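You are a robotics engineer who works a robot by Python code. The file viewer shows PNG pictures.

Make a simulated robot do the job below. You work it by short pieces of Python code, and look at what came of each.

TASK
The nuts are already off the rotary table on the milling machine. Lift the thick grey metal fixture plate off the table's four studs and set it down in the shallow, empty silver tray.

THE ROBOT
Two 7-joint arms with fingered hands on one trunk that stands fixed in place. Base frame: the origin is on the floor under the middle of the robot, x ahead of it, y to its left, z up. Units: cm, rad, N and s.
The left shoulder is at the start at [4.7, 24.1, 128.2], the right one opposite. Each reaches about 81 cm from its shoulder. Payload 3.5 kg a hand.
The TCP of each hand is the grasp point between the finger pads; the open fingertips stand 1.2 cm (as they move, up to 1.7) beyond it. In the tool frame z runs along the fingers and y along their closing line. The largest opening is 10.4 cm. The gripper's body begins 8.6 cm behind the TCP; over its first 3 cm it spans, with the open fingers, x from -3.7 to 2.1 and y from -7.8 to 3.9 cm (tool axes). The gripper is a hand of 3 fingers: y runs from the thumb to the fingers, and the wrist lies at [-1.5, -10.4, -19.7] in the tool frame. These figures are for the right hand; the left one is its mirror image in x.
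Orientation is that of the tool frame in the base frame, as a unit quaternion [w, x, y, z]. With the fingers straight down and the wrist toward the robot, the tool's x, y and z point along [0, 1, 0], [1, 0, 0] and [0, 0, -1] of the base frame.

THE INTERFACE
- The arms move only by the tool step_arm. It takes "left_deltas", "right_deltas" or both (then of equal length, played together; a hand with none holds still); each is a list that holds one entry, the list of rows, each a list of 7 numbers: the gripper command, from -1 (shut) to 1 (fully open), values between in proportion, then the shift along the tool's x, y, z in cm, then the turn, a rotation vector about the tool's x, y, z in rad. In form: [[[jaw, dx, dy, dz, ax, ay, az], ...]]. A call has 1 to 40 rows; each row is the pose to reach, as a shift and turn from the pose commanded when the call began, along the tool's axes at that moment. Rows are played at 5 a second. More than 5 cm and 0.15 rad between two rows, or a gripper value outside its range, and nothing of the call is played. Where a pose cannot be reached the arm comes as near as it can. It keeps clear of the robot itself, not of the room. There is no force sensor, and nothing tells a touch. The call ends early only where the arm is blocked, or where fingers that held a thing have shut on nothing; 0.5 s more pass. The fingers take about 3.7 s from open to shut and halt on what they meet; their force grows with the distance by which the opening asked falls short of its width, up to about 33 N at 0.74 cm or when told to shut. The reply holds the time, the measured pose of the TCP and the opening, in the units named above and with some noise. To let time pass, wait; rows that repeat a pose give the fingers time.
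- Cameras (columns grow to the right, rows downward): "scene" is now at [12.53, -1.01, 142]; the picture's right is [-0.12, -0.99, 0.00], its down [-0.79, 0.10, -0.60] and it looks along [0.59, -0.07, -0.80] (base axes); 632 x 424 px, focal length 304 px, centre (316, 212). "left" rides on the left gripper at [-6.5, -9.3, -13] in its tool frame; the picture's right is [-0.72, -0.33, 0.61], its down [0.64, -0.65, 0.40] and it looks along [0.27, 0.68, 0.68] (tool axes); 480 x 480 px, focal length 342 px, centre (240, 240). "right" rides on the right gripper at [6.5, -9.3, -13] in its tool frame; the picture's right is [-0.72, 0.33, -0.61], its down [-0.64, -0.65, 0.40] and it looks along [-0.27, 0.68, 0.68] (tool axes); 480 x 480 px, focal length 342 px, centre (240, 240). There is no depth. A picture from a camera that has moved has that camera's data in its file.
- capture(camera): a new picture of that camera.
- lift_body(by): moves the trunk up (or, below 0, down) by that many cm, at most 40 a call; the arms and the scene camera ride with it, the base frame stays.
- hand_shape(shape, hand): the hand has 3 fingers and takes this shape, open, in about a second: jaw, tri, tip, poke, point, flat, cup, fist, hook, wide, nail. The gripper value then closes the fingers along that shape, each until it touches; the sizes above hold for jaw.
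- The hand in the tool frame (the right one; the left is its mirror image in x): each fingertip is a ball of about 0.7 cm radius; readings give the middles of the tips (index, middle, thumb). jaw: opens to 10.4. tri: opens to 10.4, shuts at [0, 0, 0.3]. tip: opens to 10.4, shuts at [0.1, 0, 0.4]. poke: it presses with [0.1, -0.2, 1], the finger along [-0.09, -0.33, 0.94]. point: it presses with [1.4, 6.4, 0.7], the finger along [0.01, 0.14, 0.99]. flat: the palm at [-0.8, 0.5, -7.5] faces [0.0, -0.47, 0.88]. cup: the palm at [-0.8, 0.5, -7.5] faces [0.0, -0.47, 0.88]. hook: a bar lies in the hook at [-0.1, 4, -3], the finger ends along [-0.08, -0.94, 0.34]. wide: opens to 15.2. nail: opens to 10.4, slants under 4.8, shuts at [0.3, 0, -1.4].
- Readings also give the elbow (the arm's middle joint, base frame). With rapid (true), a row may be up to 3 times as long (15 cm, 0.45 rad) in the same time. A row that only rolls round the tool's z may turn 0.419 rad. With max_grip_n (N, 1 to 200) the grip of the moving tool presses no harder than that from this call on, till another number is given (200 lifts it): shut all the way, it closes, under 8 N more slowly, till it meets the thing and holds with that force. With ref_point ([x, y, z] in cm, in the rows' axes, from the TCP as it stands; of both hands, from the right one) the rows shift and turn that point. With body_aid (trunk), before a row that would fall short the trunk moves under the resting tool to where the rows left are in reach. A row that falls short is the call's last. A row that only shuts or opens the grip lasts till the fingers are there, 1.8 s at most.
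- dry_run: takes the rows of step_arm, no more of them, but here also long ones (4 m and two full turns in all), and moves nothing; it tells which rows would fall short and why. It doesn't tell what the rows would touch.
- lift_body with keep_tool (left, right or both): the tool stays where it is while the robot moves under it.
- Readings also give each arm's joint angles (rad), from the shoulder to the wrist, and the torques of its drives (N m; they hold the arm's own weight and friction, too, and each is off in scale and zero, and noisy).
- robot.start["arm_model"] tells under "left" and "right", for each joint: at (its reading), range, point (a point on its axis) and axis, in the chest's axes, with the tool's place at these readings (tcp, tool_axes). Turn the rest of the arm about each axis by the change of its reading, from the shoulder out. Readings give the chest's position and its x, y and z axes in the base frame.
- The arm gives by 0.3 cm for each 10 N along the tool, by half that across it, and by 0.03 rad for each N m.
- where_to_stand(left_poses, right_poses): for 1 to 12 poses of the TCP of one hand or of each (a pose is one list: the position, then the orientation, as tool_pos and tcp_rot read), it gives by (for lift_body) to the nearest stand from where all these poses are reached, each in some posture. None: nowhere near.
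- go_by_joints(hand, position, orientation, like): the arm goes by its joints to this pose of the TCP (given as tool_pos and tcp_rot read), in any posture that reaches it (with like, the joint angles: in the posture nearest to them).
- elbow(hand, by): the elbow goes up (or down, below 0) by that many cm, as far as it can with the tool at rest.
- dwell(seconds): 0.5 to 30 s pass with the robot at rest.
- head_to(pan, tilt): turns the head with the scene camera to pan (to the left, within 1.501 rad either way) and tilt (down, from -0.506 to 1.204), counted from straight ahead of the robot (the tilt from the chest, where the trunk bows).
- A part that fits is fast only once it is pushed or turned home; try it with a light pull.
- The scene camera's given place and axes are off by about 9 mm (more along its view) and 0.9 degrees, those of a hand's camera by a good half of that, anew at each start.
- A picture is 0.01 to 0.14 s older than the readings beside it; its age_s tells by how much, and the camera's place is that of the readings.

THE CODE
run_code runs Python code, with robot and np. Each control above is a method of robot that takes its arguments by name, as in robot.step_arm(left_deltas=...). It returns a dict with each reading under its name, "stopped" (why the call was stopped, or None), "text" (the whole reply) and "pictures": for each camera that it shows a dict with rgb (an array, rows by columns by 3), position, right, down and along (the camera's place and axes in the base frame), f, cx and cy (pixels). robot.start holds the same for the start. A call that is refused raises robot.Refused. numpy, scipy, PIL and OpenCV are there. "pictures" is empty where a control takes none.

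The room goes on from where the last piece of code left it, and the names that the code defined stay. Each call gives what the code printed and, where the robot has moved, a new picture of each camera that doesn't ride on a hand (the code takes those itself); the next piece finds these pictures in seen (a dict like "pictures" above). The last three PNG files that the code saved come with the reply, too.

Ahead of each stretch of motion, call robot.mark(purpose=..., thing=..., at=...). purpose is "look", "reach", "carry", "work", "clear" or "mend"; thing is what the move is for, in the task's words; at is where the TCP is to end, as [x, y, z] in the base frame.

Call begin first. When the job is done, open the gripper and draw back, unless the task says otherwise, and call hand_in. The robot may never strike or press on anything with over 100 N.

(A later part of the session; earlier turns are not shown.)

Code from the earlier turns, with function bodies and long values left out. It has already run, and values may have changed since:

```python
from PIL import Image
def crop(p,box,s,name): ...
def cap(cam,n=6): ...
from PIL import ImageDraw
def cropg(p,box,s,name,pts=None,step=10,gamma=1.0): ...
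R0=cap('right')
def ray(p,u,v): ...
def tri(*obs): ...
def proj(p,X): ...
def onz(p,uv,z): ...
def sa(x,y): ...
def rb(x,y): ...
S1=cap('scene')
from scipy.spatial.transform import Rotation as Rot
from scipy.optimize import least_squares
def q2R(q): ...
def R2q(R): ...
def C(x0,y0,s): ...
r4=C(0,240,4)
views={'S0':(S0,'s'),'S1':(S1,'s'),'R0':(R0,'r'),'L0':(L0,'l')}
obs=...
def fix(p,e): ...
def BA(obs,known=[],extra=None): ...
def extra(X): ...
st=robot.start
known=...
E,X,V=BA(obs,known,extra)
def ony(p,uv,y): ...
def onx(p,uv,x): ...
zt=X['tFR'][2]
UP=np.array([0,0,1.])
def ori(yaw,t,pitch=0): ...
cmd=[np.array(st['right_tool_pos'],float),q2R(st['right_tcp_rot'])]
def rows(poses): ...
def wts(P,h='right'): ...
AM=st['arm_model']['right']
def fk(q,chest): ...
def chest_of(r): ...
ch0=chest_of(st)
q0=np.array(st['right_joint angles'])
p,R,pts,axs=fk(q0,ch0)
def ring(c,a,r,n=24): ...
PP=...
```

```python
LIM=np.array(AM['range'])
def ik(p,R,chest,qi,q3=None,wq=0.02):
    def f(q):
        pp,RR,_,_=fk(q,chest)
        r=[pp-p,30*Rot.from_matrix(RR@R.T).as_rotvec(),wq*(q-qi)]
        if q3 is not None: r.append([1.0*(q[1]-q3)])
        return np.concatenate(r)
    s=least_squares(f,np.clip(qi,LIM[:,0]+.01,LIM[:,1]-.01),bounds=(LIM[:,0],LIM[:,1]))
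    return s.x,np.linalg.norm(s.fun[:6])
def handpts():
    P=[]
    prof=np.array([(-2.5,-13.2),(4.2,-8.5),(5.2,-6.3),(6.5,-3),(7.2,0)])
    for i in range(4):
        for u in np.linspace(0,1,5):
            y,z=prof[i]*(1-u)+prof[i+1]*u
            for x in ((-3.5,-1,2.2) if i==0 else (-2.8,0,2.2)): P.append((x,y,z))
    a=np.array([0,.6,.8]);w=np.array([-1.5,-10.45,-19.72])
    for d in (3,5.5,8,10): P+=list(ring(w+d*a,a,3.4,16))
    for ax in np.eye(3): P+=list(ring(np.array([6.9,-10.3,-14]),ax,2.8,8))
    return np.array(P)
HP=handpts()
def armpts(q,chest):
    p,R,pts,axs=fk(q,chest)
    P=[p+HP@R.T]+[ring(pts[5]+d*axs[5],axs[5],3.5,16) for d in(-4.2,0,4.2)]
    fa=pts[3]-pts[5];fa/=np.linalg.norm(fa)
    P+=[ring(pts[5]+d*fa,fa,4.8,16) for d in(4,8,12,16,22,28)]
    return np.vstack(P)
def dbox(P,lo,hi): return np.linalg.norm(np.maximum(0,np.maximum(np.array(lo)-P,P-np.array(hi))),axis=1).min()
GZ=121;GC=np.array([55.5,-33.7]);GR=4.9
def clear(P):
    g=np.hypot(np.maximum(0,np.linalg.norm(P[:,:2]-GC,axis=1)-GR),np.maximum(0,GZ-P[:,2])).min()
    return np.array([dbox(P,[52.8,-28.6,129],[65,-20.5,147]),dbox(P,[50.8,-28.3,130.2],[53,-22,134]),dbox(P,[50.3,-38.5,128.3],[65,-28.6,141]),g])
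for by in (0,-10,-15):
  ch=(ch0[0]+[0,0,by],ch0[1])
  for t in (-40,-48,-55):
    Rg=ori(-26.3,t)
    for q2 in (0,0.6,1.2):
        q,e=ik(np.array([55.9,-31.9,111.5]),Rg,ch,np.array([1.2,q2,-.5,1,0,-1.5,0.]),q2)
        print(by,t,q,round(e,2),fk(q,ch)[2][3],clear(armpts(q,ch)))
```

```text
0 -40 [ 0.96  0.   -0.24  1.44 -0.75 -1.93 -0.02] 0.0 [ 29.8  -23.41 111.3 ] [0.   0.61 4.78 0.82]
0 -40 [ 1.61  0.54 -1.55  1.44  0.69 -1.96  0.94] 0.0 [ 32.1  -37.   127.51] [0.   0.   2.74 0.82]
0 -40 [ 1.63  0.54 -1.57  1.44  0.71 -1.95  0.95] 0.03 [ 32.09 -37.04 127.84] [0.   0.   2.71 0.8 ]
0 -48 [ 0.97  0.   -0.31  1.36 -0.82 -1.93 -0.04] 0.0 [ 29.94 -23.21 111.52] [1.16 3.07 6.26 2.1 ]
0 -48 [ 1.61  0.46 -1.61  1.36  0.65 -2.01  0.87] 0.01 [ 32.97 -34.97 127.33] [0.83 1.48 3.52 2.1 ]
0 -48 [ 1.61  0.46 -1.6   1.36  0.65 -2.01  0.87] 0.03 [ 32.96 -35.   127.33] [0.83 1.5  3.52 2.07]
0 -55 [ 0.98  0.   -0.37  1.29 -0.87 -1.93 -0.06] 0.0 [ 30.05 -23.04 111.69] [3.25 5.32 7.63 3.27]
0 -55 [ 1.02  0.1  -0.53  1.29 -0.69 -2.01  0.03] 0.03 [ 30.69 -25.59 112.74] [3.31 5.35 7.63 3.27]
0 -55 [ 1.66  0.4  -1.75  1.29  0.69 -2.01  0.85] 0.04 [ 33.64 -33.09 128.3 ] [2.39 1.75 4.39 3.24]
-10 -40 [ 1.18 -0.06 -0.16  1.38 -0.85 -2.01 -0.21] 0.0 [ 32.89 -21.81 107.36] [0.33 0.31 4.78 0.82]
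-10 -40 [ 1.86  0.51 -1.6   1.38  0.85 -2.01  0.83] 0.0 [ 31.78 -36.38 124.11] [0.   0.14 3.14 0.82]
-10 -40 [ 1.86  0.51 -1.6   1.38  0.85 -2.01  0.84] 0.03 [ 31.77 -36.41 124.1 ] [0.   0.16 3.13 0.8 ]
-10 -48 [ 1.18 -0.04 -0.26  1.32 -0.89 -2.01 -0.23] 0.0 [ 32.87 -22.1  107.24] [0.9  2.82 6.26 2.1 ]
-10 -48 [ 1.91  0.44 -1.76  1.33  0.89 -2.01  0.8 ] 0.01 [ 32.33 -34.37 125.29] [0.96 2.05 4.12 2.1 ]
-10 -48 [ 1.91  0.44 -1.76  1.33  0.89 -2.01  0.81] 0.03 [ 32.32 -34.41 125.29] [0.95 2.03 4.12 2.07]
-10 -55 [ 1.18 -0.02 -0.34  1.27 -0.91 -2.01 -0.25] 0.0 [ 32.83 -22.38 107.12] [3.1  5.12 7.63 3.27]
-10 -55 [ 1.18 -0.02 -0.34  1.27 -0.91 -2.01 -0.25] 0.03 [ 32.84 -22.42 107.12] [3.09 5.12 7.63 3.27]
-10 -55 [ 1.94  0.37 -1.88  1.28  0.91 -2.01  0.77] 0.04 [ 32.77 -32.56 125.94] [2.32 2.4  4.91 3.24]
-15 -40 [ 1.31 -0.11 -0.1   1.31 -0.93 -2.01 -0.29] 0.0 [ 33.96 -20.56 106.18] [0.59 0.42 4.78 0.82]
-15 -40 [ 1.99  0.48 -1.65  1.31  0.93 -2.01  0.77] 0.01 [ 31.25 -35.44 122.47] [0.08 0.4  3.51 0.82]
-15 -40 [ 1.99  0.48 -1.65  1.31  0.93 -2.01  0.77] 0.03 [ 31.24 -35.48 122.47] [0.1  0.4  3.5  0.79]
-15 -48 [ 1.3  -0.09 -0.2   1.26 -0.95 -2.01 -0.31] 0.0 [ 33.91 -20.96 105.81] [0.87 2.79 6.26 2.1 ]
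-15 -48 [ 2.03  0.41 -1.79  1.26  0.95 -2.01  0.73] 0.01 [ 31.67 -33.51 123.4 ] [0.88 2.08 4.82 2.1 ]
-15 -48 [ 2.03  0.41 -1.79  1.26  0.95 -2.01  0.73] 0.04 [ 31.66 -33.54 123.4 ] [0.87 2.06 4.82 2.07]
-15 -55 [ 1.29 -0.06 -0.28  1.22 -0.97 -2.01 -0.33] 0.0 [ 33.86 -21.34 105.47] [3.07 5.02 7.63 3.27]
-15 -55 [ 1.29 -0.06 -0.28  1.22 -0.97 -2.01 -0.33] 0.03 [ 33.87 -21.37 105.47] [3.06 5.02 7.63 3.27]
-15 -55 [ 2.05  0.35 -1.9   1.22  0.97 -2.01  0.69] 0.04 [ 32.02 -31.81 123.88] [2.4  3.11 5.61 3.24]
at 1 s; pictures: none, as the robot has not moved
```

```python
for by in (10,0,-10):
  ch=(ch0[0]+[0,0,by],ch0[1])
  for t,pi in ((-48,0),(-48,4),(-52,0),(-52,3)):
    Rg=ori(-26.3,t,pi)
    for q2 in (-0.3,-0.1):
      for z in (106,111.5):
        q,e=ik(np.array([55.9,-31.9,z]),Rg,ch,np.array([1.2,q2,-.5,1,0,-1.5,0.]),q2)
        if z>110: print(by,t,pi,q,round(e,2),'j6 low',round(ql[5],2),fk(q,ch)[2][3],clear(armpts(q,ch)))
        ql=q
print(ori(0,0,5))
for t,pi in ((-48,0),(-50,3)):
    Rg=ori(-26.3,t,pi);Rt=ori(106,t,pi)
    P=[(1,[47,-26,114],Rg),(1,[55.9,-31.9,111],Rg),(1,[55.9,-31.9,106],Rg),(1,[55.9,-31.9,111.5],Rg),(1,[50,-24,111.5],ori(-5,t,pi)),(1,[50,-8,104],ori(45,t,pi)),(1,[45.7,12.8,94],Rt),(1,[45.7,12.8,87.3],Rt)]
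    print(t,robot.dry_run(right_deltas=[rows(P)])['text'])
```

```text
10 -48 0 [ 0.78 -0.3   0.12  1.26 -1.25 -1.5  -0.01] 0.0 j6 low -1.4 [ 25.67 -15.51 118.13] [1.14 3.11 6.26 2.1 ]
10 -48 0 [ 0.79 -0.1  -0.17  1.26 -0.96 -1.69  0.09] 0.0 j6 low -1.59 [ 26.45 -20.59 117.45] [1.18 3.28 6.26 2.1 ]
10 -48 4 [ 0.74 -0.3   0.09  1.3  -1.27 -1.46  0.04] 0.0 j6 low -1.37 [ 24.82 -15.43 117.31] [1.94 3.81 6.72 1.91]
10 -48 4 [ 0.75 -0.1  -0.19  1.3  -1.   -1.66  0.13] 0.0 j6 low -1.57 [ 25.67 -20.54 116.67] [1.96 3.88 6.72 1.91]
10 -52 0 [ 0.79 -0.3   0.1   1.2  -1.3  -1.5   0.01] 0.0 j6 low -1.41 [ 25.82 -15.47 118.3 ] [2.35 4.46 7.03 2.77]
10 -52 0 [ 0.8  -0.1  -0.21  1.2  -1.   -1.69  0.1 ] 0.0 j6 low -1.61 [ 26.68 -20.5  117.72] [2.46 4.47 7.03 2.77]
10 -52 3 [ 0.76 -0.3   0.08  1.23 -1.32 -1.47  0.05] 0.0 j6 low -1.39 [ 25.22 -15.42 117.72] [2.92 4.88 7.36 2.61]
10 -52 3 [ 0.77 -0.1  -0.22  1.23 -1.03 -1.67  0.13] 0.0 j6 low -1.59 [ 26.14 -20.47 117.15] [3.01 4.96 7.36 2.61]
0 -48 0 [ 0.93 -0.3   0.09  1.36 -1.24 -1.65 -0.21] 0.0 j6 low -1.57 [ 28.48 -15.42 111.59] [0.92 2.84 6.26 2.1 ]
0 -48 0 [ 0.94 -0.1  -0.18  1.36 -0.97 -1.84 -0.11] 0.0 j6 low -1.76 [ 29.43 -20.58 111.09] [1.08 3.05 6.26 2.1 ]
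0 -48 4 [ 0.89 -0.3   0.06  1.4  -1.26 -1.61 -0.17] 0.0 j6 low -1.53 [ 27.74 -15.34 110.62] [1.72 3.6  6.72 1.91]
0 -48 4 [ 0.91 -0.1  -0.19  1.4  -1.   -1.81 -0.08] 0.0 j6 low -1.73 [ 28.75 -20.53 110.17] [1.76 3.67 6.72 1.91]
0 -52 0 [ 0.93 -0.3   0.07  1.32 -1.29 -1.64 -0.21] 0.0 j6 low -1.57 [ 28.41 -15.37 111.52] [2.18 4.18 7.03 2.77]
0 -52 0 [ 0.94 -0.1  -0.21  1.32 -1.01 -1.84 -0.12] 0.0 j6 low -1.76 [ 29.44 -20.5  111.12] [2.31 4.28 7.03 2.77]
0 -52 3 [ 0.9  -0.3   0.05  1.35 -1.3  -1.61 -0.18] 0.0 j6 low -1.54 [ 27.88 -15.32 110.82] [2.74 4.66 7.36 2.61]
0 -52 3 [ 0.92 -0.1  -0.22  1.35 -1.03 -1.81 -0.09] 0.0 j6 low -1.74 [ 28.96 -20.47 110.46] [2.83 4.79 7.36 2.61]
-10 -48 0 [ 1.16 -0.3   0.1   1.32 -1.27 -1.76 -0.37] 0.0 j6 low -1.71 [ 31.6  -15.45 107.29] [0.93 2.81 6.26 2.1 ]
-10 -48 0 [ 1.17 -0.1  -0.18  1.32 -0.98 -1.96 -0.27] 0.0 j6 low -1.9 [ 32.62 -20.58 106.99] [0.87 2.79 6.26 2.1 ]
-10 -48 4 [ 1.11 -0.3   0.06  1.38 -1.28 -1.73 -0.34] 0.0 j6 low -1.67 [ 31.08 -15.36 106.15] [2.07 3.64 6.72 1.91]
-10 -48 4 [ 1.13 -0.1  -0.19  1.38 -1.01 -1.92 -0.24] 0.0 j6 low -1.87 [ 32.15 -20.53 105.92] [1.84 3.59 6.72 1.91]
-10 -52 0 [ 1.15 -0.3   0.07  1.3  -1.31 -1.75 -0.37] 0.0 j6 low -1.69 [ 31.46 -15.39 107.  ] [2.14 4.06 7.03 2.77]
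-10 -52 0 [ 1.16 -0.1  -0.21  1.3  -1.01 -1.95 -0.29] 0.0 j6 low -1.89 [ 32.54 -20.5  106.82] [2.13 4.08 7.03 2.77]
-10 -52 3 [ 1.12 -0.3   0.05  1.34 -1.32 -1.72 -0.35] 0.0 j6 low -1.67 [ 31.08 -15.33 106.18] [2.79 4.66 7.36 2.61]
-10 -52 3 [ 1.13 -0.1  -0.22  1.34 -1.03 -1.92 -0.26] 0.0 j6 low -1.87 [ 32.2  -20.47 106.04] [2.71 4.63 7.36 2.61]
[[ 0.    1.    0.09]
 [ 1.    0.    0.  ]
 [ 0.    0.09 -1.  ]]
-48 right hand would fall short: row 1, 2, 3, 4, 5, 6, 7, 8 (row 1: joint 1, 2, 6 at its end (1 is at the shoulder); short by 2.6 cm and 0.209 rad; another posture of the arm reaches the last pose; with body_aid the robot looks for a place from which the rows are in reach)
right fingertips at the last pose, as now bent (base frame): [[44.0, 18.3, 86.7], [45.1, 18.8, 87.9], [47.5, 7.2, 87.2]]
-50 right hand would fall short: row 1, 2, 3, 4, 5, 6, 7, 8 (row 1: joint 1, 2, 6 at its end (1 is at the shoulder); short by 3.0 cm and 0.262 rad; another posture of the arm reaches the last pose; with body_aid the robot looks for a place from which the rows are in reach)
right fingertips at the last pose, as now bent (base frame): [[44.0, 18.4, 87.0], [45.1, 18.7, 88.2], [47.5, 7.2, 86.9]]
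at 1 s; pictures: scene
```

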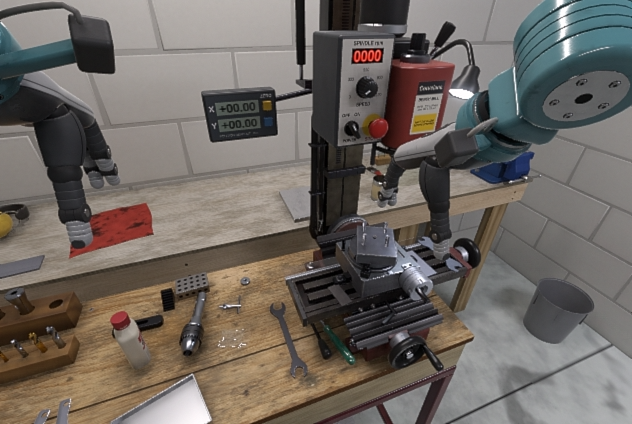

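```python
for t,pi in ((-45,3),(-50,3),(-54,3)):
    for z in (106,111.5):
        print(t,z,robot.dry_run(right_deltas=[rows([(1,[55.9,-31.9,z],ori(-26.3,t,pi))])])['text'].split('\n')[0])
    print(wts([([55.9,-31.9,z],ori(-26.3,t,pi)) for z in (106,111.5)]), wts([([55.9,-31.9,z],ori(-26.3,t,pi)) for z in (106,111.5)]+[([45.7,12.8,z],ori(106,t,pi)) for z in (87.3,93)]))
def jpath(qa,qb,ch,n=11):
    for u in np.linspace(0,1,n):
        q=qa+(qb-qa)*u;p,R,pts,axs=fk(q,ch);P=armpts(q,ch)
        print(round(u,1),p,'wr',pts[5],'el',pts[3],clear(P),round(P[:,2].min(),1))
for pos,yaw,t in (([42,-24,114],-10,-40),([40,-22,114],0,-30)):
    q,e=ik(np.array(pos,float),ori(yaw,t,3),ch0,np.array([0.6,0.1,-.3,1.8,-.7,-1.7,0.]),0.05)
    print(pos,q,e);jpath(q0,q,ch0)
```

```text
-45 106 right hand would fall short: row 1 (row 1: joint 1, 2 at its end (1 is at the shoulder); short by 5.5 cm and 0.209 rad; another posture of the arm reaches the last pose; with body_aid the robot looks for a place from which the rows are in reach)
-45 111.5 right hand would fall short: row 1 (row 1: joint 1, 2 at its end (1 is at the shoulder); short by 3.8 cm and 0.175 rad; another posture of the arm reaches the last pose; with body_aid the robot looks for a place from which the rows are in reach)
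by: -10.0 by: -10.0
-50 106 right hand would fall short: row 1 (row 1: joint 1, 2 at its end (1 is at the shoulder); short by 6.5 cm and 0.262 rad; another posture of the arm reaches the last pose; with body_aid the robot looks for a place from which the rows are in reach)
-50 111.5 right hand would fall short: row 1 (row 1: joint 1, 2 at its end (1 is at the shoulder); short by 4.8 cm and 0.227 rad; another posture of the arm reaches the last pose; with body_aid the robot looks for a place from which the rows are in reach)
by: -10.0 by: -10.0
-54 106 right hand would fall short: row 1 (row 1: joint 1, 2 at its end (1 is at the shoulder); short by 7.2 cm and 0.314 rad; another posture of the arm reaches the last pose; with body_aid the robot looks for a place from which the rows are in reach)
-54 111.5 right hand would fall short: row 1 (row 1: joint 1, 2 at its end (1 is at the shoulder); short by 5.5 cm and 0.279 rad; another posture of the arm reaches the last pose; with body_aid the robot looks for a place from which the rows are in reach)
by: -10.0 by: -10.0
[42, -24, 114] [ 0.58 -0.28 -0.36  2.21 -1.13 -2.01 -0.54] 0.01616745911404315
0.0 [ 39.79 -25.67 123.64] wr [ 29.31 -27.18 143.34] el [  9.31 -46.04 148.62] [6.92 5.51 4.34 5.09] 123.7
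0.1 [ 42.4  -32.69 123.8 ] wr [ 29.2  -32.49 141.85] el [  7.92 -50.67 142.42] [4.93 3.86 1.85 1.17] 124.6
0.2 [ 44.35 -38.84 122.56] wr [ 29.24 -36.47 138.88] el [  7.31 -53.46 135.17] [7.84 7.34 1.14 0.  ] 123.8
0.3 [ 45.78 -43.49 120.2 ] wr [ 29.66 -38.71 134.95] el [  7.6  -54.22 127.44] [11.12 10.71  2.26  2.74] 121.6
0.4 [ 46.83 -46.16 117.18] wr [ 30.54 -38.96 130.71] el [  8.81 -52.89 119.87] [13.11 13.23  4.45  4.31] 115.5
0.5 [ 47.57 -46.62 114.09] wr [ 31.8  -37.19 126.84] el [ 10.8  -49.56 113.07] [14.25 14.45  7.12  3.84] 108.9
0.6 [ 47.97 -44.88 111.54] wr [ 33.21 -33.6  123.99] el [ 13.3  -44.47 107.58] [14.32 14.29  7.94  3.5 ] 103.8
0.7 [ 47.87 -41.24 110.06] wr [ 34.42 -28.56 122.66] el [ 15.98 -37.96 103.82] [13.2  12.77  8.6   2.8 ] 100.3
0.8 [ 47.03 -36.15 109.97] wr [ 35.03 -22.62 123.14] el [ 18.42 -30.49 102.03] [11.04 11.3   8.79  1.92] 98.9
0.9 [ 45.15 -30.21 111.34] wr [ 34.63 -16.44 125.48] el [ 20.22 -22.58 102.28] [9.5  9.86 8.05 3.67] 99.6
1.0 [ 42.   -24.01 113.99] wr [ 32.9  -10.7  129.49] el [ 21.01 -14.77 104.48] [8.97 8.6  9.5  6.5 ] 102.3
[40, -22, 114] [ 0.52 -0.4  -0.29  2.41 -1.   -2.01 -0.69] 0.2562310366968141
0.0 [ 39.79 -25.67 123.64] wr [ 29.31 -27.18 143.34] el [  9.31 -46.04 148.62] [6.92 5.51 4.34 5.09] 123.7
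0.1 [ 41.79 -32.   123.2 ] wr [ 28.9  -32.24 141.48] el [  7.98 -50.83 142.1 ] [5.61 4.46 2.52 1.54] 123.9
0.2 [ 43.44 -37.18 121.56] wr [ 28.65 -35.82 138.28] el [  7.38 -53.61 134.46] [7.25 6.57 1.95 0.36] 122.6
0.3 [ 44.82 -40.76 119.14] wr [ 28.73 -37.58 134.34] el [  7.64 -54.16 126.35] [9.63 9.1  3.26 0.83] 120.4
0.4 [ 45.94 -42.5  116.41] wr [ 29.18 -37.42 130.33] el [  8.76 -52.45 118.47] [11.04 10.98  4.61  1.83] 114.2
0.5 [ 46.73 -42.35 113.86] wr [ 29.92 -35.43 126.89] el [ 10.61 -48.6  111.49] [11.89 12.27  5.74  2.35] 107.5
0.6 [ 47.06 -40.44 111.92] wr [ 30.71 -31.93 124.59] el [ 12.9  -42.9  105.99] [12.26 12.8   6.97  2.65] 102.5
0.7 [ 46.74 -37.07 110.86] wr [ 31.28 -27.39 123.81] el [ 15.3  -35.77 102.41] [11.38 11.81  8.04  2.33] 99.3
0.8 [ 45.57 -32.6  110.85] wr [ 31.29 -22.38 124.7 ] el [ 17.39 -27.77 101.  ] [10.15 10.44  8.29  3.2 ] 98.4
0.9 [ 43.39 -27.45 111.87] wr [ 30.47 -17.53 127.2 ] el [ 18.79 -19.48 101.83] [10.09  9.95  8.6   5.44] 99.8
1.0 [ 40.08 -22.05 113.84] wr [ 28.64 -13.44 131.02] el [ 19.14 -11.54 104.75] [10.76 10.02 11.4   9.22] 103.1
at 1 s; pictures: scene
```

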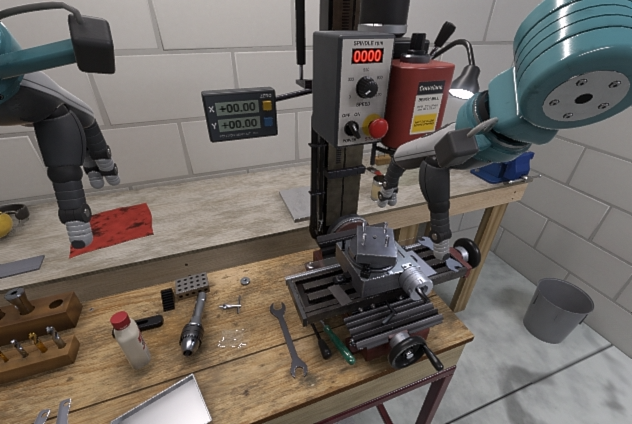

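```python
t,pi=-50,3
def tail(t,pi):
    Rg=ori(-26.3,t,pi);Rt=ori(106,t,pi)
    return [(1,[52,-26,113],ori(-10,t,pi)),(1,[55.9,-31.9,111.5],Rg),(1,[55.9,-31.9,106],Rg),(1,[55.9,-31.9,111.5],Rg),(1,[54,-22,111.5],ori(5,t,pi)),(1,[51,-6,105],ori(55,t,pi)),(1,[45.7,12.8,94],Rt),(1,[45.7,12.8,87.3],Rt)]
for v in [([38,-26,113],0,0),([37,-28,113],40,0),([36,-32,113],20,0),([38,-34,112],10,0),([38,-32,112],35,0),([35,-36,113],0,0),([38,-30,113],10,20),([38,-32,114],50,-15),([40,-34,114],45,-25)]:
    P=[(1,v[0],ori(v[1],v[2])),(1,[45,-25,114],ori(20,-40,pi))]+tail(t,pi)
    print(v,robot.dry_run(right_deltas=[rows(P)])['text'].split('\n')[0][:170])
```

```text
([38, -26, 113], 0, 0) right hand would fall short: row 3, 4, 5, 6, 7, 8, 9, 10 (row 3: joint 1, 2 at its end (1 is at the shoulder); short by 2.7 cm and 0.209 rad; another posture of the arm r
([37, -28, 113], 40, 0) right hand would fall short: row 3, 4, 5, 6, 7, 8, 9, 10 (row 3: joint 1, 2 at its end (1 is at the shoulder); short by 2.6 cm and 0.209 rad; another posture of the arm r
([36, -32, 113], 20, 0) every row is in reach
([38, -34, 112], 10, 0) every row is in reach
([38, -32, 112], 35, 0) right hand would fall short: row 3, 4, 5, 6, 7, 8, 9, 10 (row 3: joint 1, 2 at its end (1 is at the shoulder); short by 2.6 cm and 0.209 rad; another posture of the arm r
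([35, -36, 113], 0, 0) every row is in reach
([38, -30, 113], 10, 20) every row is in reach
([38, -32, 114], 50, -15) every row is in reach
([40, -34, 114], 45, -25) right hand would fall short: row 3, 4, 5, 6, 7, 8, 9, 10 (row 3: joint 1, 2 at its end (1 is at the shoulder); short by 2.7 cm and 0.209 rad; another posture of the arm r
at 1 s; pictures: scene
```

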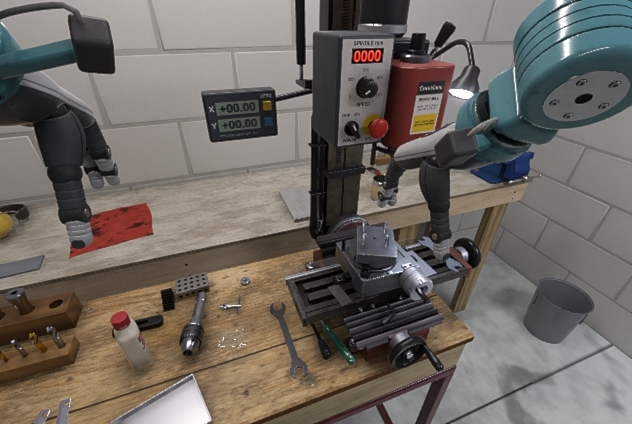

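```python
from scipy.interpolate import PchipInterpolator
state=np.array([39.7,-25.62,123.48,0,0,0.])  # x y z yaw lean pitch
def path(wps,jaw,v=2.5,w=0.11,start=None):
    W=np.array([state if start is None else start]+[list(x) for x in wps],float)
    def cost(a,b): return max(np.linalg.norm(a[:3]-b[:3])/v,Rot.from_matrix(ori(*a[3:]).T@ori(*b[3:])).magnitude()/w,1e-6)
    s=np.r_[0,np.cumsum([cost(W[i],W[i+1]) for i in range(len(W)-1)])]
    D=PchipInterpolator(s,W)(np.linspace(0,s[-1],300))
    c=np.r_[0,np.cumsum([cost(D[i],D[i+1]) for i in range(len(D)-1)])]
    n=int(np.ceil(c[-1]+2));sp=np.minimum(1,np.minimum((np.arange(n)+1)/3,(n-np.arange(n))/3))
    u=np.cumsum(sp)/sp.sum()*c[-1]
    Q=np.stack([np.interp(u,c,D[:,k]) for k in range(6)],1)
    return Q,[(jaw,x[:3],ori(*x[3:])) for x in Q]
def show(r):
    print('stopped',r['stopped'],'t',r['time'])
    for k in ('right_tool_pos','right_tcp_rot','right_opening','right_fingertips','right_joint angles','right_joint torques','right_elbow','chest position'): print(' ',k,r[k])
    print('  rot err (base, deg)',np.degrees(Rot.from_matrix(q2R(r['right_tcp_rot'])@cmd[1].T).as_rotvec()),'pos err',np.array(r['right_tool_pos'])-cmd[0])
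def play(Q,P,**kw):
    global state,last
    r=robot.step_arm(right_deltas=[rows(P)],**kw)
    cmd[0]=np.array(P[-1][1],float);cmd[1]=P[-1][2];state=np.array(Q[-1]);last=r
    show(r)
    if r['stopped']: print(r['text'])
    return r
Q,P=path([[37,-33,113,12,3,0]],1,v=2.5)
d=robot.dry_run(right_deltas=[rows(P+[(1,[45,-25,114],ori(20,-40,pi))]+tail(t,pi))])['text'];print(len(P),d)
if d.startswith('every'):
    robot.mark(purpose='reach',thing='fixture plate',at=[37,-33,113])
    r=play(Q,P)
    S2=cap('scene');R2=cap('right');r2=r
    cropg(S2,(340,100,480,240),7,'a.png',gamma=0.8)
    cropg(R2,(0,0,480,480),2,'b.png',step=40,gamma=0.8)
```

```text
8 every row is in reach
right fingertips at the last pose, as now bent (base frame): [[44.0, 18.4, 87.0], [45.1, 18.7, 88.2], [47.5, 7.2, 86.9]]
stopped None t 3.2
  right_tool_pos [36.86, -33.15, 113.08]
  right_tcp_rot [-0.022, 0.631, 0.775, 0.014]
  right_opening 10.35
  right_fingertips [[0.6, 5.88, 0.33], [-1.12, 5.9, 0.43], [-0.02, -5.92, 0.22]]
  right_joint angles [0.456, 1.852, -0.332, 2.386, 1.464, -0.855, 0.658]
  right_joint torques [5.3, 8.79, 4.7, -1.38, -0.12, 0.58, 0.08]
  right_elbow [4.32, -53.34, 135.99]
  chest position [2.73, -0.03, 128.42]
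  rot err (base, deg) [-0.1   0.33 -0.3 ] pos err [-0.14 -0.15  0.08]
at 3 s; pictures: scene, a.png, b.png
```

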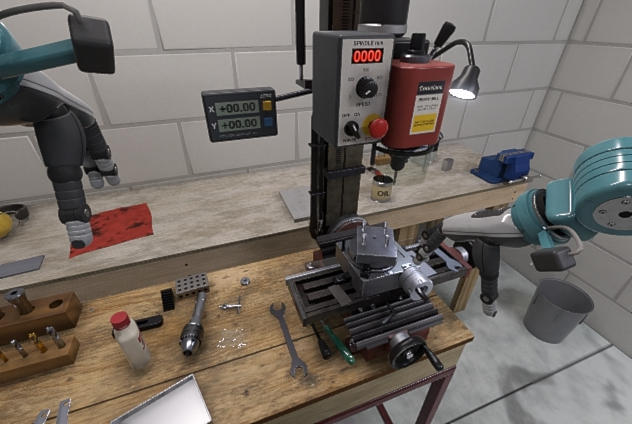

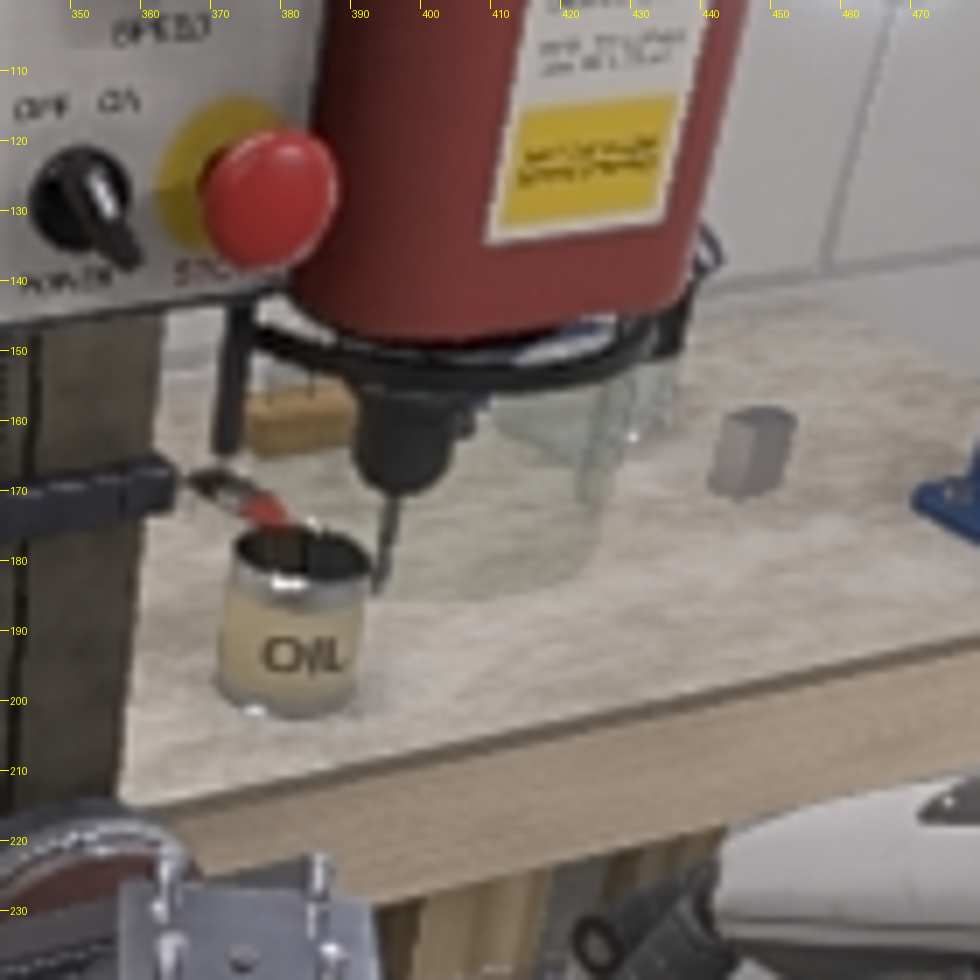

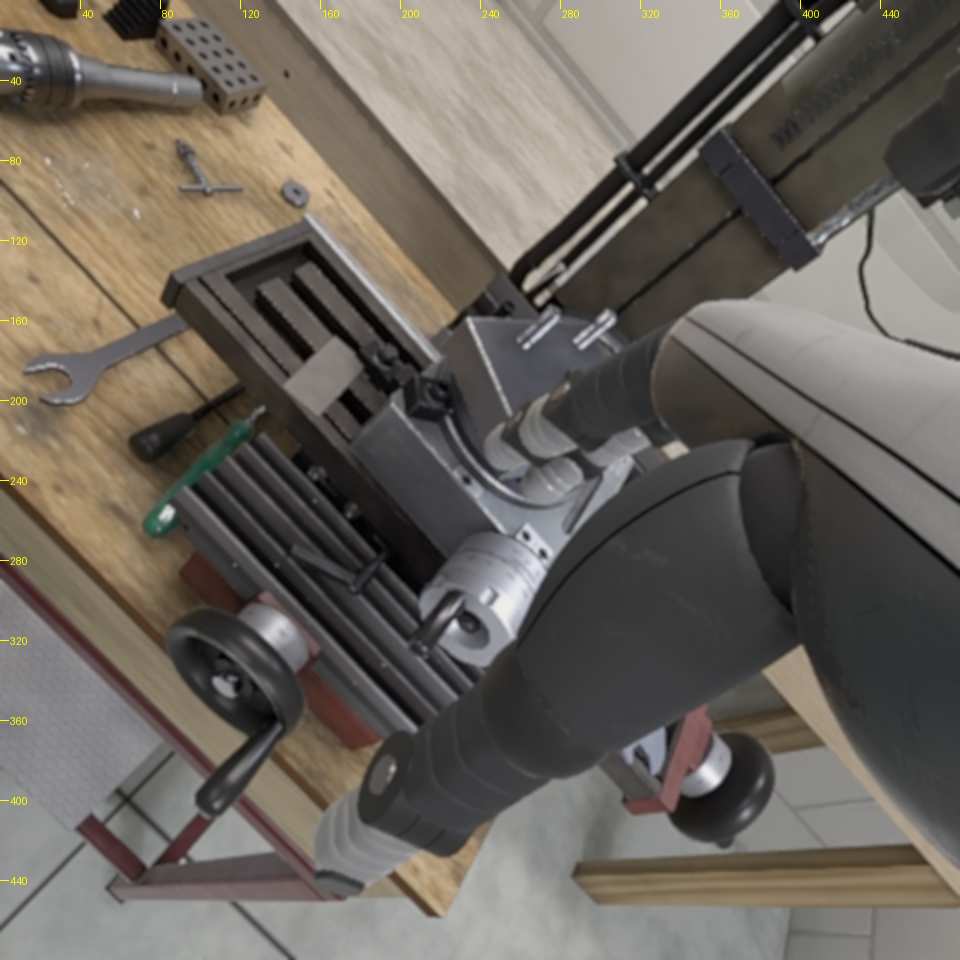

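```python
views['R2']=(R2,'r');V['R2']=fix(R2,E['r'])
sg=C(340,100,7)
dt=tri((V['S1'],sg(378,594)),(V['R2'],(812/2,244/2)));print('drill tip',dt)
c=dt[0]
G=np.vstack([ring(np.array([c[0],c[1],z]),UP,rr) for z,rr in((121.3,4.5),(127,4.7))])
cropg(S2,(340,100,480,240),7,'a.png',gamma=0.8,pts=proj(V['S1'],G))
cropg(R2,(190,140,330,290),7,'b.png',gamma=0.7,pts=proj(V['R2'],np.array([X[k] for k in X])))
cropg(R2,(0,0,200,220),5,'c.png',gamma=0.8,pts=proj(V['R2'],np.array([X[k] for k in X])),step=20)
```

```text
drill tip (array([ 55.13, -33.57, 119.69]), [0.03, 0.03])
at 3 s; pictures: a.png, b.png, c.png
```

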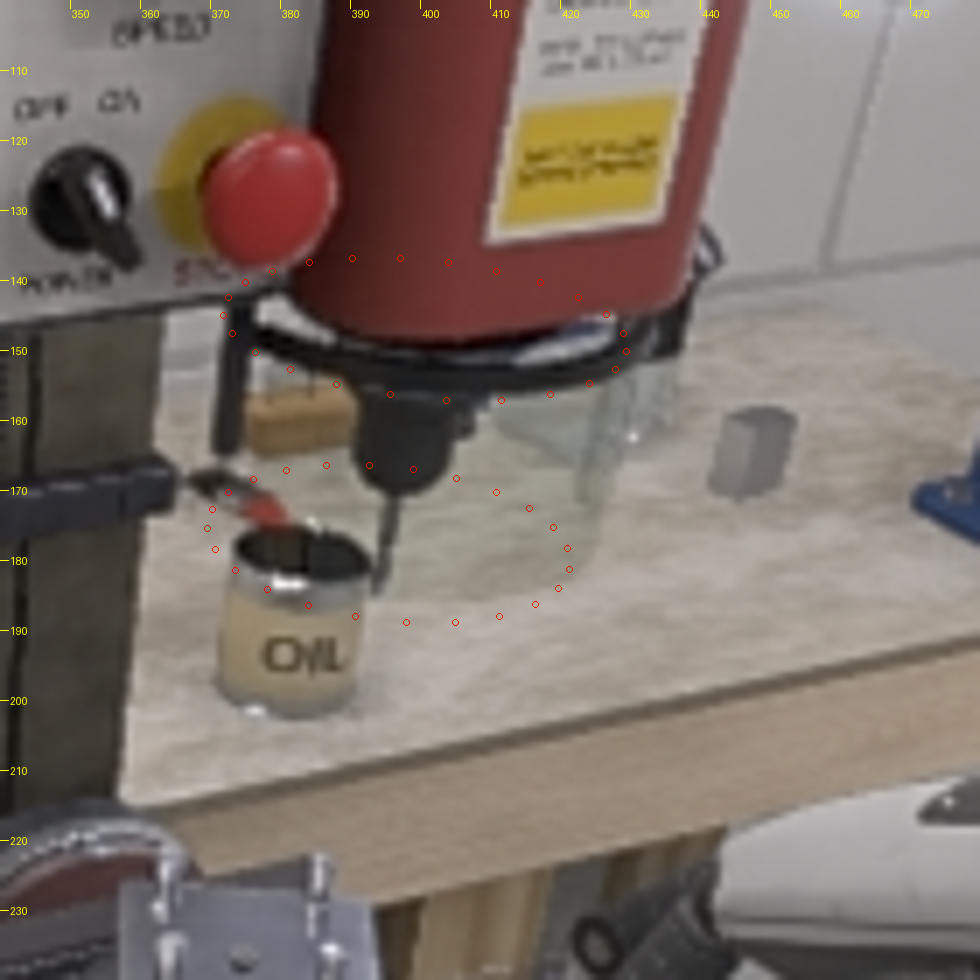

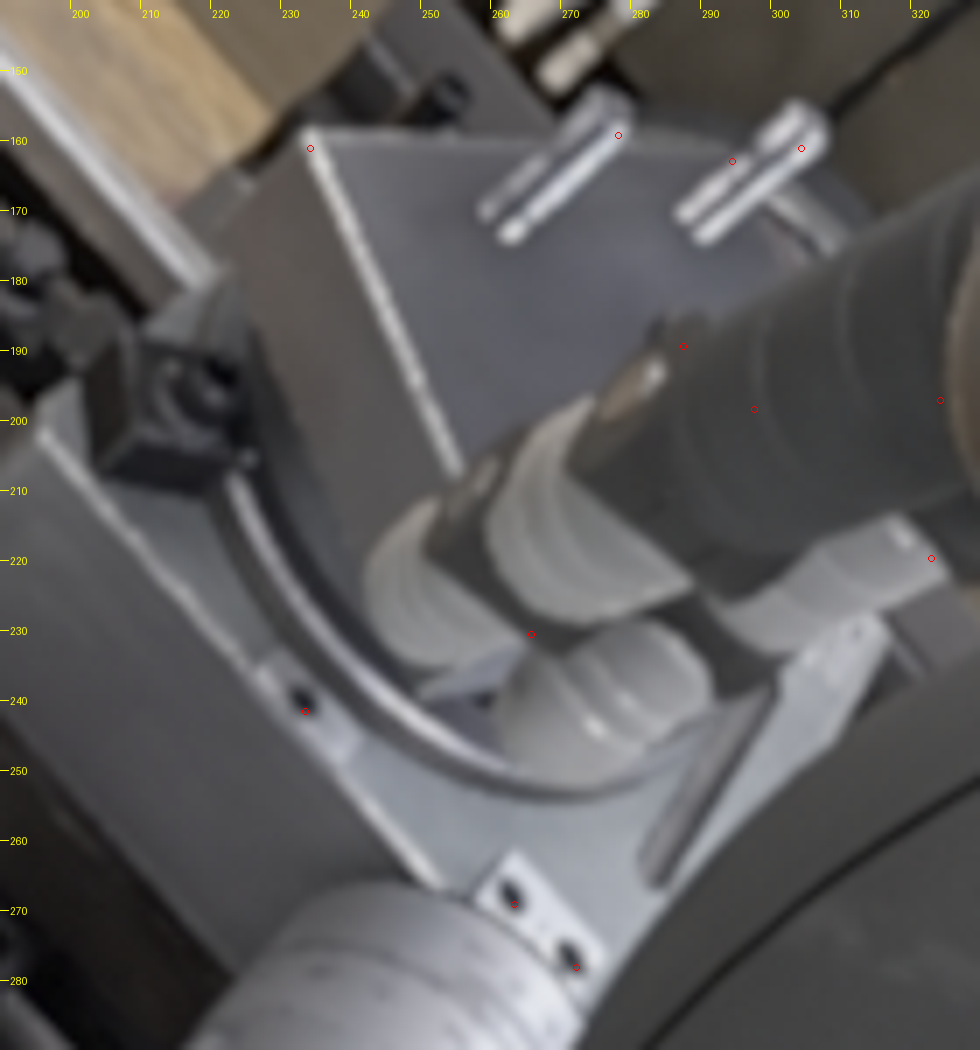

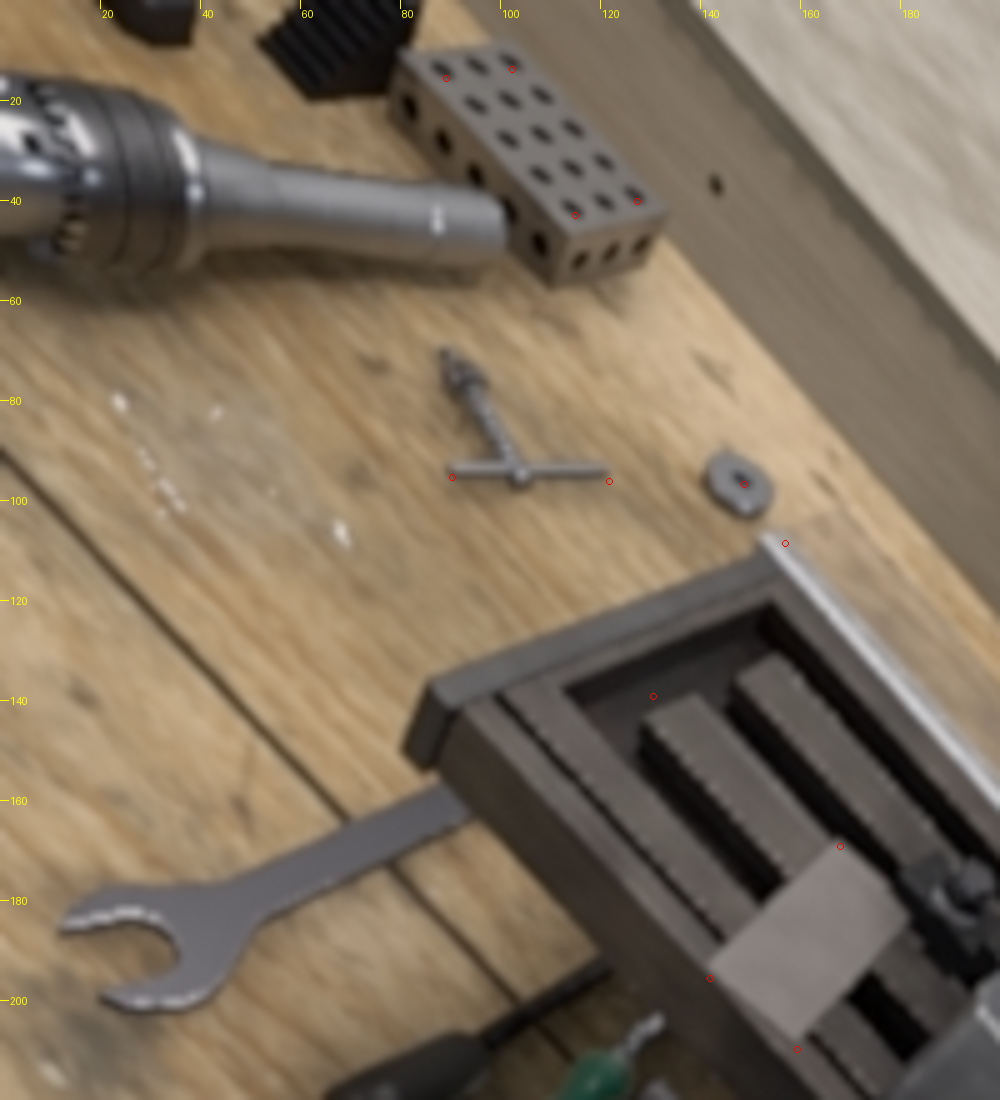

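```python
r2b=C(190,140,7);r2c=C(0,0,5);s1p=C(340,210,12)
for k,uv in {'NL':r2b(309,132),'sNLtop':r2b(611,108),'sFLtop':r2b(806,120),'ix1':r2b(511,894),'ix2':r2b(570,958),'ix3':r2b(301,700),'h1':r2c(635,194),'h2':r2c(510,62),'h3':r2c(443,69),'h4':r2c(572,208),'washer':r2c(741,479),'k1':r2c(609,473),'k2':r2c(449,470),'sh1':r2c(838,840),'sh2':r2c(797,1042),'sh3':r2c(708,972)}.items(): obs[k]['R2']=uv
for k,uv in {'NL':s1p(205,526),'NR':s1p(683,560),'FR':s1p(632,222),'FL':s1p(203,192),'ctr':s1p(418,320)}.items(): obs[k]['S1']=uv
obs['clamp']={'R0':rb(105,510),'R2':r2b(208,392)}
obs['bcorner']={'R0':r4(647,178),'R2':r2b(43,435)}
E,X,V=BA(obs,known,extra)
for k in X: print(k,X[k])
print('NLbot',tri((V['S0'],sa(180,640)),(V['R0'],rb(92,345)),(V['R2'],r2b(222,205))))
def boxpts(th): return np.array([X[k]-[0,0,d] for k in('NL','NR','FR','FL') for d in (0,th)]+[X['clamp']])
cropg(R2,(190,140,330,290),7,'a.png',gamma=0.6,pts=proj(V['R2'],boxpts(2.5)))
cropg(R0,(155,215,275,335),8,'b.png',gamma=0.6,pts=proj(V['R0'],boxpts(2.5)))
```

```text
cost 63.164107946005196 132 [-0.36 -0.82  0.04  0.54  0.47 -0.54  0.38 -0.01 -0.94 -1.67 -0.89  0.43 -0.69  0.41 -0.8   0.04 -0.29  0.68]
NL [ 52.91 -26.32 107.21]
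NR [ 49.57 -32.92 107.22]
FR [ 57.75 -36.96 107.22]
FL [ 61.08 -30.43 107.22]
ctr [ 56.08 -31.81 107.54]
sNLtop [ 55.04 -28.84 109.67]
sFLtop [ 58.68 -30.8  109.69]
sFRtop [ 56.91 -34.73 109.68]
sNRtop [ 53.13 -32.72 109.68]
washer [73.67 -5.88 87.14]
h1 [77.36  4.03 89.02]
h2 [77.07  9.84 89.01]
h3 [74.    9.67 89.02]
h4 [74.26  3.87 89.01]
k1 [69.47 -3.87 86.52]
k2 [63.79 -2.62 87.08]
wr [ 64.34 -11.08  86.51]
tFR [51.95  7.43 87.76]
tFL [48.07 20.55 87.77]
cap [60.23 17.65 98.95]
sl1 [ 91.16 -24.61  90.73]
sl2 [110.15 -24.44  91.03]
bc [ 40.62 -50.71  86.05]
mt [ 61.17 -13.74  97.4 ]
sh1 [ 54.84 -21.24  97.84]
sh2 [ 49.91 -24.46  97.75]
sh3 [ 49.61 -22.15  97.57]
ix1 [ 50.38 -36.12 102.85]
ix2 [ 50.47 -37.43 102.8 ]
ix3 [ 50.21 -32.03 102.53]
panLL [ 52.64 -21.04 129.47]
ON [ 53.03 -23.96 133.73]
OFF [ 53.06 -22.24 133.73]
SPEED [ 53.04 -24.76 135.05]
stop [ 50.85 -26.55 132.  ]
clamp [ 51.6  -27.98 103.97]
bcorner [ 50.62 -26.78 101.87]
NLbot (array([ 52.9 , -26.21, 105.16]), [0.15, 0.13, 0.12])
at 3 s; pictures: a.png, b.png
```

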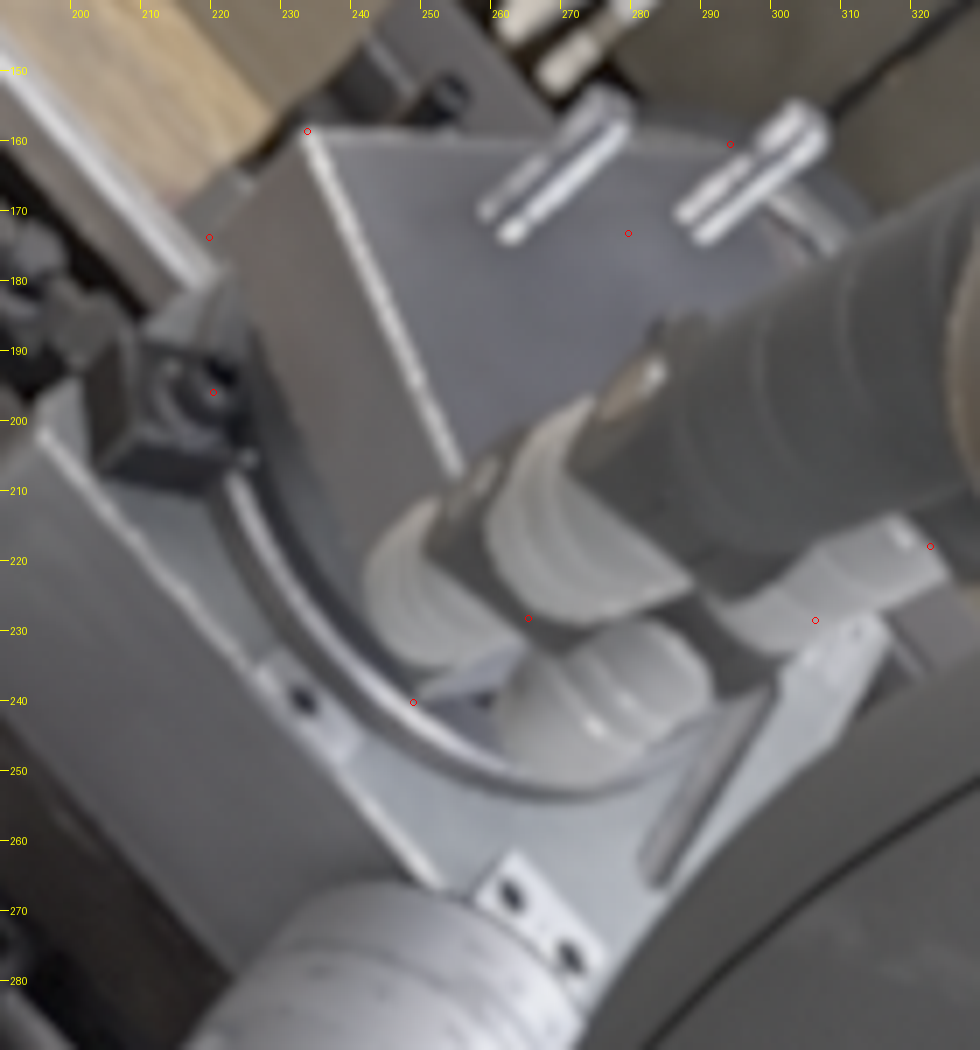

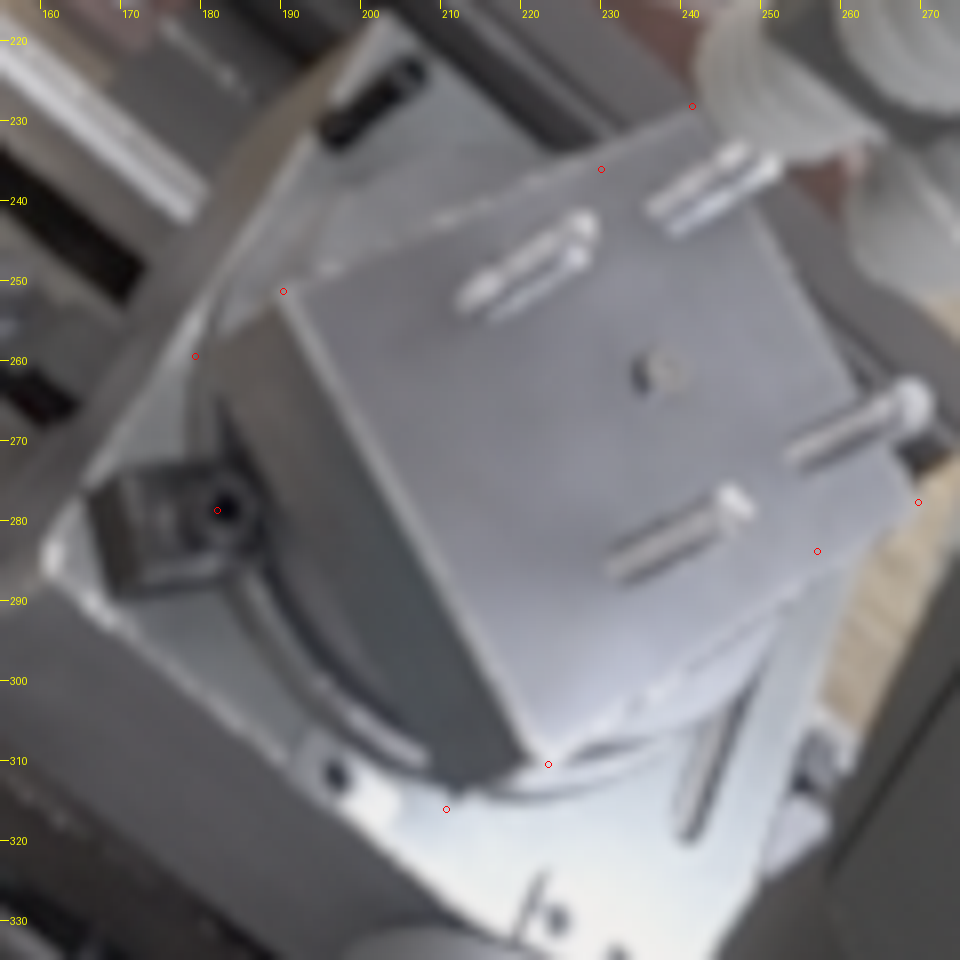

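```python
GZ=121.7;GC=np.array([54.8,-33.4]);GR=4.7
def clear(P):
    g=np.hypot(np.maximum(0,np.linalg.norm(P[:,:2]-GC,axis=1)-GR),np.maximum(0,GZ-P[:,2])).min()
    return np.array([dbox(P,[52.7,-28.6,129.1],[65,-20.6,147]),min(dbox(P,[50.7,-28.1,130.4],[53,-25,133.6]),dbox(P,[51.2,-24.5,130],[53,-22,133])),dbox(P,[50.3,-38.5,128.5],[65,-28.6,141]),g])
PC=np.mean([X[k] for k in('NL','NR','FR','FL')],0);print(PC)
for t in (-40,-43,-46):
    for yaw in (-26.5,-22):
        for pi in (0,2.5):
            q,e=ik(np.array([PC[0],PC[1],112]),ori(yaw,t,pi),ch0,np.array([1.0,0,-.3,1.4,-.8,-1.9,0.]),-0.05)
            print(t,yaw,pi,q,clear(armpts(q,ch0)))
Rs=q2R(st['right_tcp_rot']);ps=np.array(st['right_tool_pos'])
def handcam(p,R):
    c=dict(V['R0']);M=R@Rs.T
    c['position']=p+M@(c['position']-ps)
    for k in('right','down','along'):c[k]=M@c[k]
    return c
im=Image.fromarray(R0['rgb'].astype(np.uint8)).resize((960,960));d=ImageDraw.Draw(im)
for w,col in (([50,-25,113.5,0,-44,2],'red'),([48,-28,113.5,-12,-44,2],'yellow'),([50,-29,113,-20,-44,2],'lime'),([55.3,-31.6,111,-23,-44,2],'cyan'),([46,-30,113.5,-5,-35,2],'magenta')):
    c=handcam(np.array(w[:3]),ori(*w[3:]));u=2*proj(c,np.array([X[k] for k in('NL','NR','FR','FL','NL')]))
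    d.line([tuple(x) for x in u],fill=col,width=2)
    print(w,robot.dry_run(right_deltas=[rows([(1,w[:3],ori(*w[3:]))]+tail(-44,2)[1:])])['text'].split('\n')[0])
im.save('a.png')
```

```text
[ 55.33 -31.66 107.22]
-40 -26.5 0 [ 0.94 -0.05 -0.19  1.47 -0.83 -1.92 -0.08] [0.16 0.41 4.69 1.08]
-40 -26.5 2.5 [ 0.92 -0.05 -0.2   1.5  -0.85 -1.9  -0.06] [0.86 0.93 4.95 0.93]
-40 -22 0 [ 0.91 -0.05 -0.17  1.53 -0.81 -1.89 -0.15] [0.39 0.22 4.62 1.15]
-40 -22 2.5 [ 0.89 -0.05 -0.18  1.57 -0.82 -1.86 -0.13] [0.89 0.79 4.89 0.99]
-43 -26.5 0 [ 0.95 -0.05 -0.21  1.44 -0.86 -1.92 -0.08] [0.12 1.22 5.25 1.56]
-43 -26.5 2.5 [ 0.92 -0.05 -0.22  1.47 -0.88 -1.89 -0.06] [0.68 1.74 5.52 1.41]
-43 -22 0 [ 0.91 -0.05 -0.2   1.51 -0.84 -1.88 -0.15] [0.9  1.07 5.18 1.63]
-43 -22 2.5 [ 0.89 -0.05 -0.21  1.54 -0.86 -1.86 -0.13] [1.66 1.41 5.44 1.47]
-46 -26.5 0 [ 0.95 -0.05 -0.24  1.41 -0.89 -1.91 -0.09] [0.52 2.12 5.79 2.05]
-46 -26.5 2.5 [ 0.93 -0.05 -0.25  1.44 -0.91 -1.89 -0.07] [1.23 2.62 6.07 1.91]
-46 -22 0 [ 0.91 -0.05 -0.22  1.48 -0.87 -1.88 -0.16] [0.96 1.96 5.72 2.12]
-46 -22 2.5 [ 0.89 -0.05 -0.23  1.51 -0.89 -1.85 -0.14] [1.65 2.32 5.98 1.97]
[50, -25, 113.5, 0, -44, 2] every row is in reach
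[48, -28, 113.5, -12, -44, 2] every row is in reach
[50, -29, 113, -20, -44, 2] every row is in reach
[55.3, -31.6, 111, -23, -44, 2] every row is in reach
[46, -30, 113.5, -5, -35, 2] every row is in reach
at 3 s; pictures: scene, a.png
```

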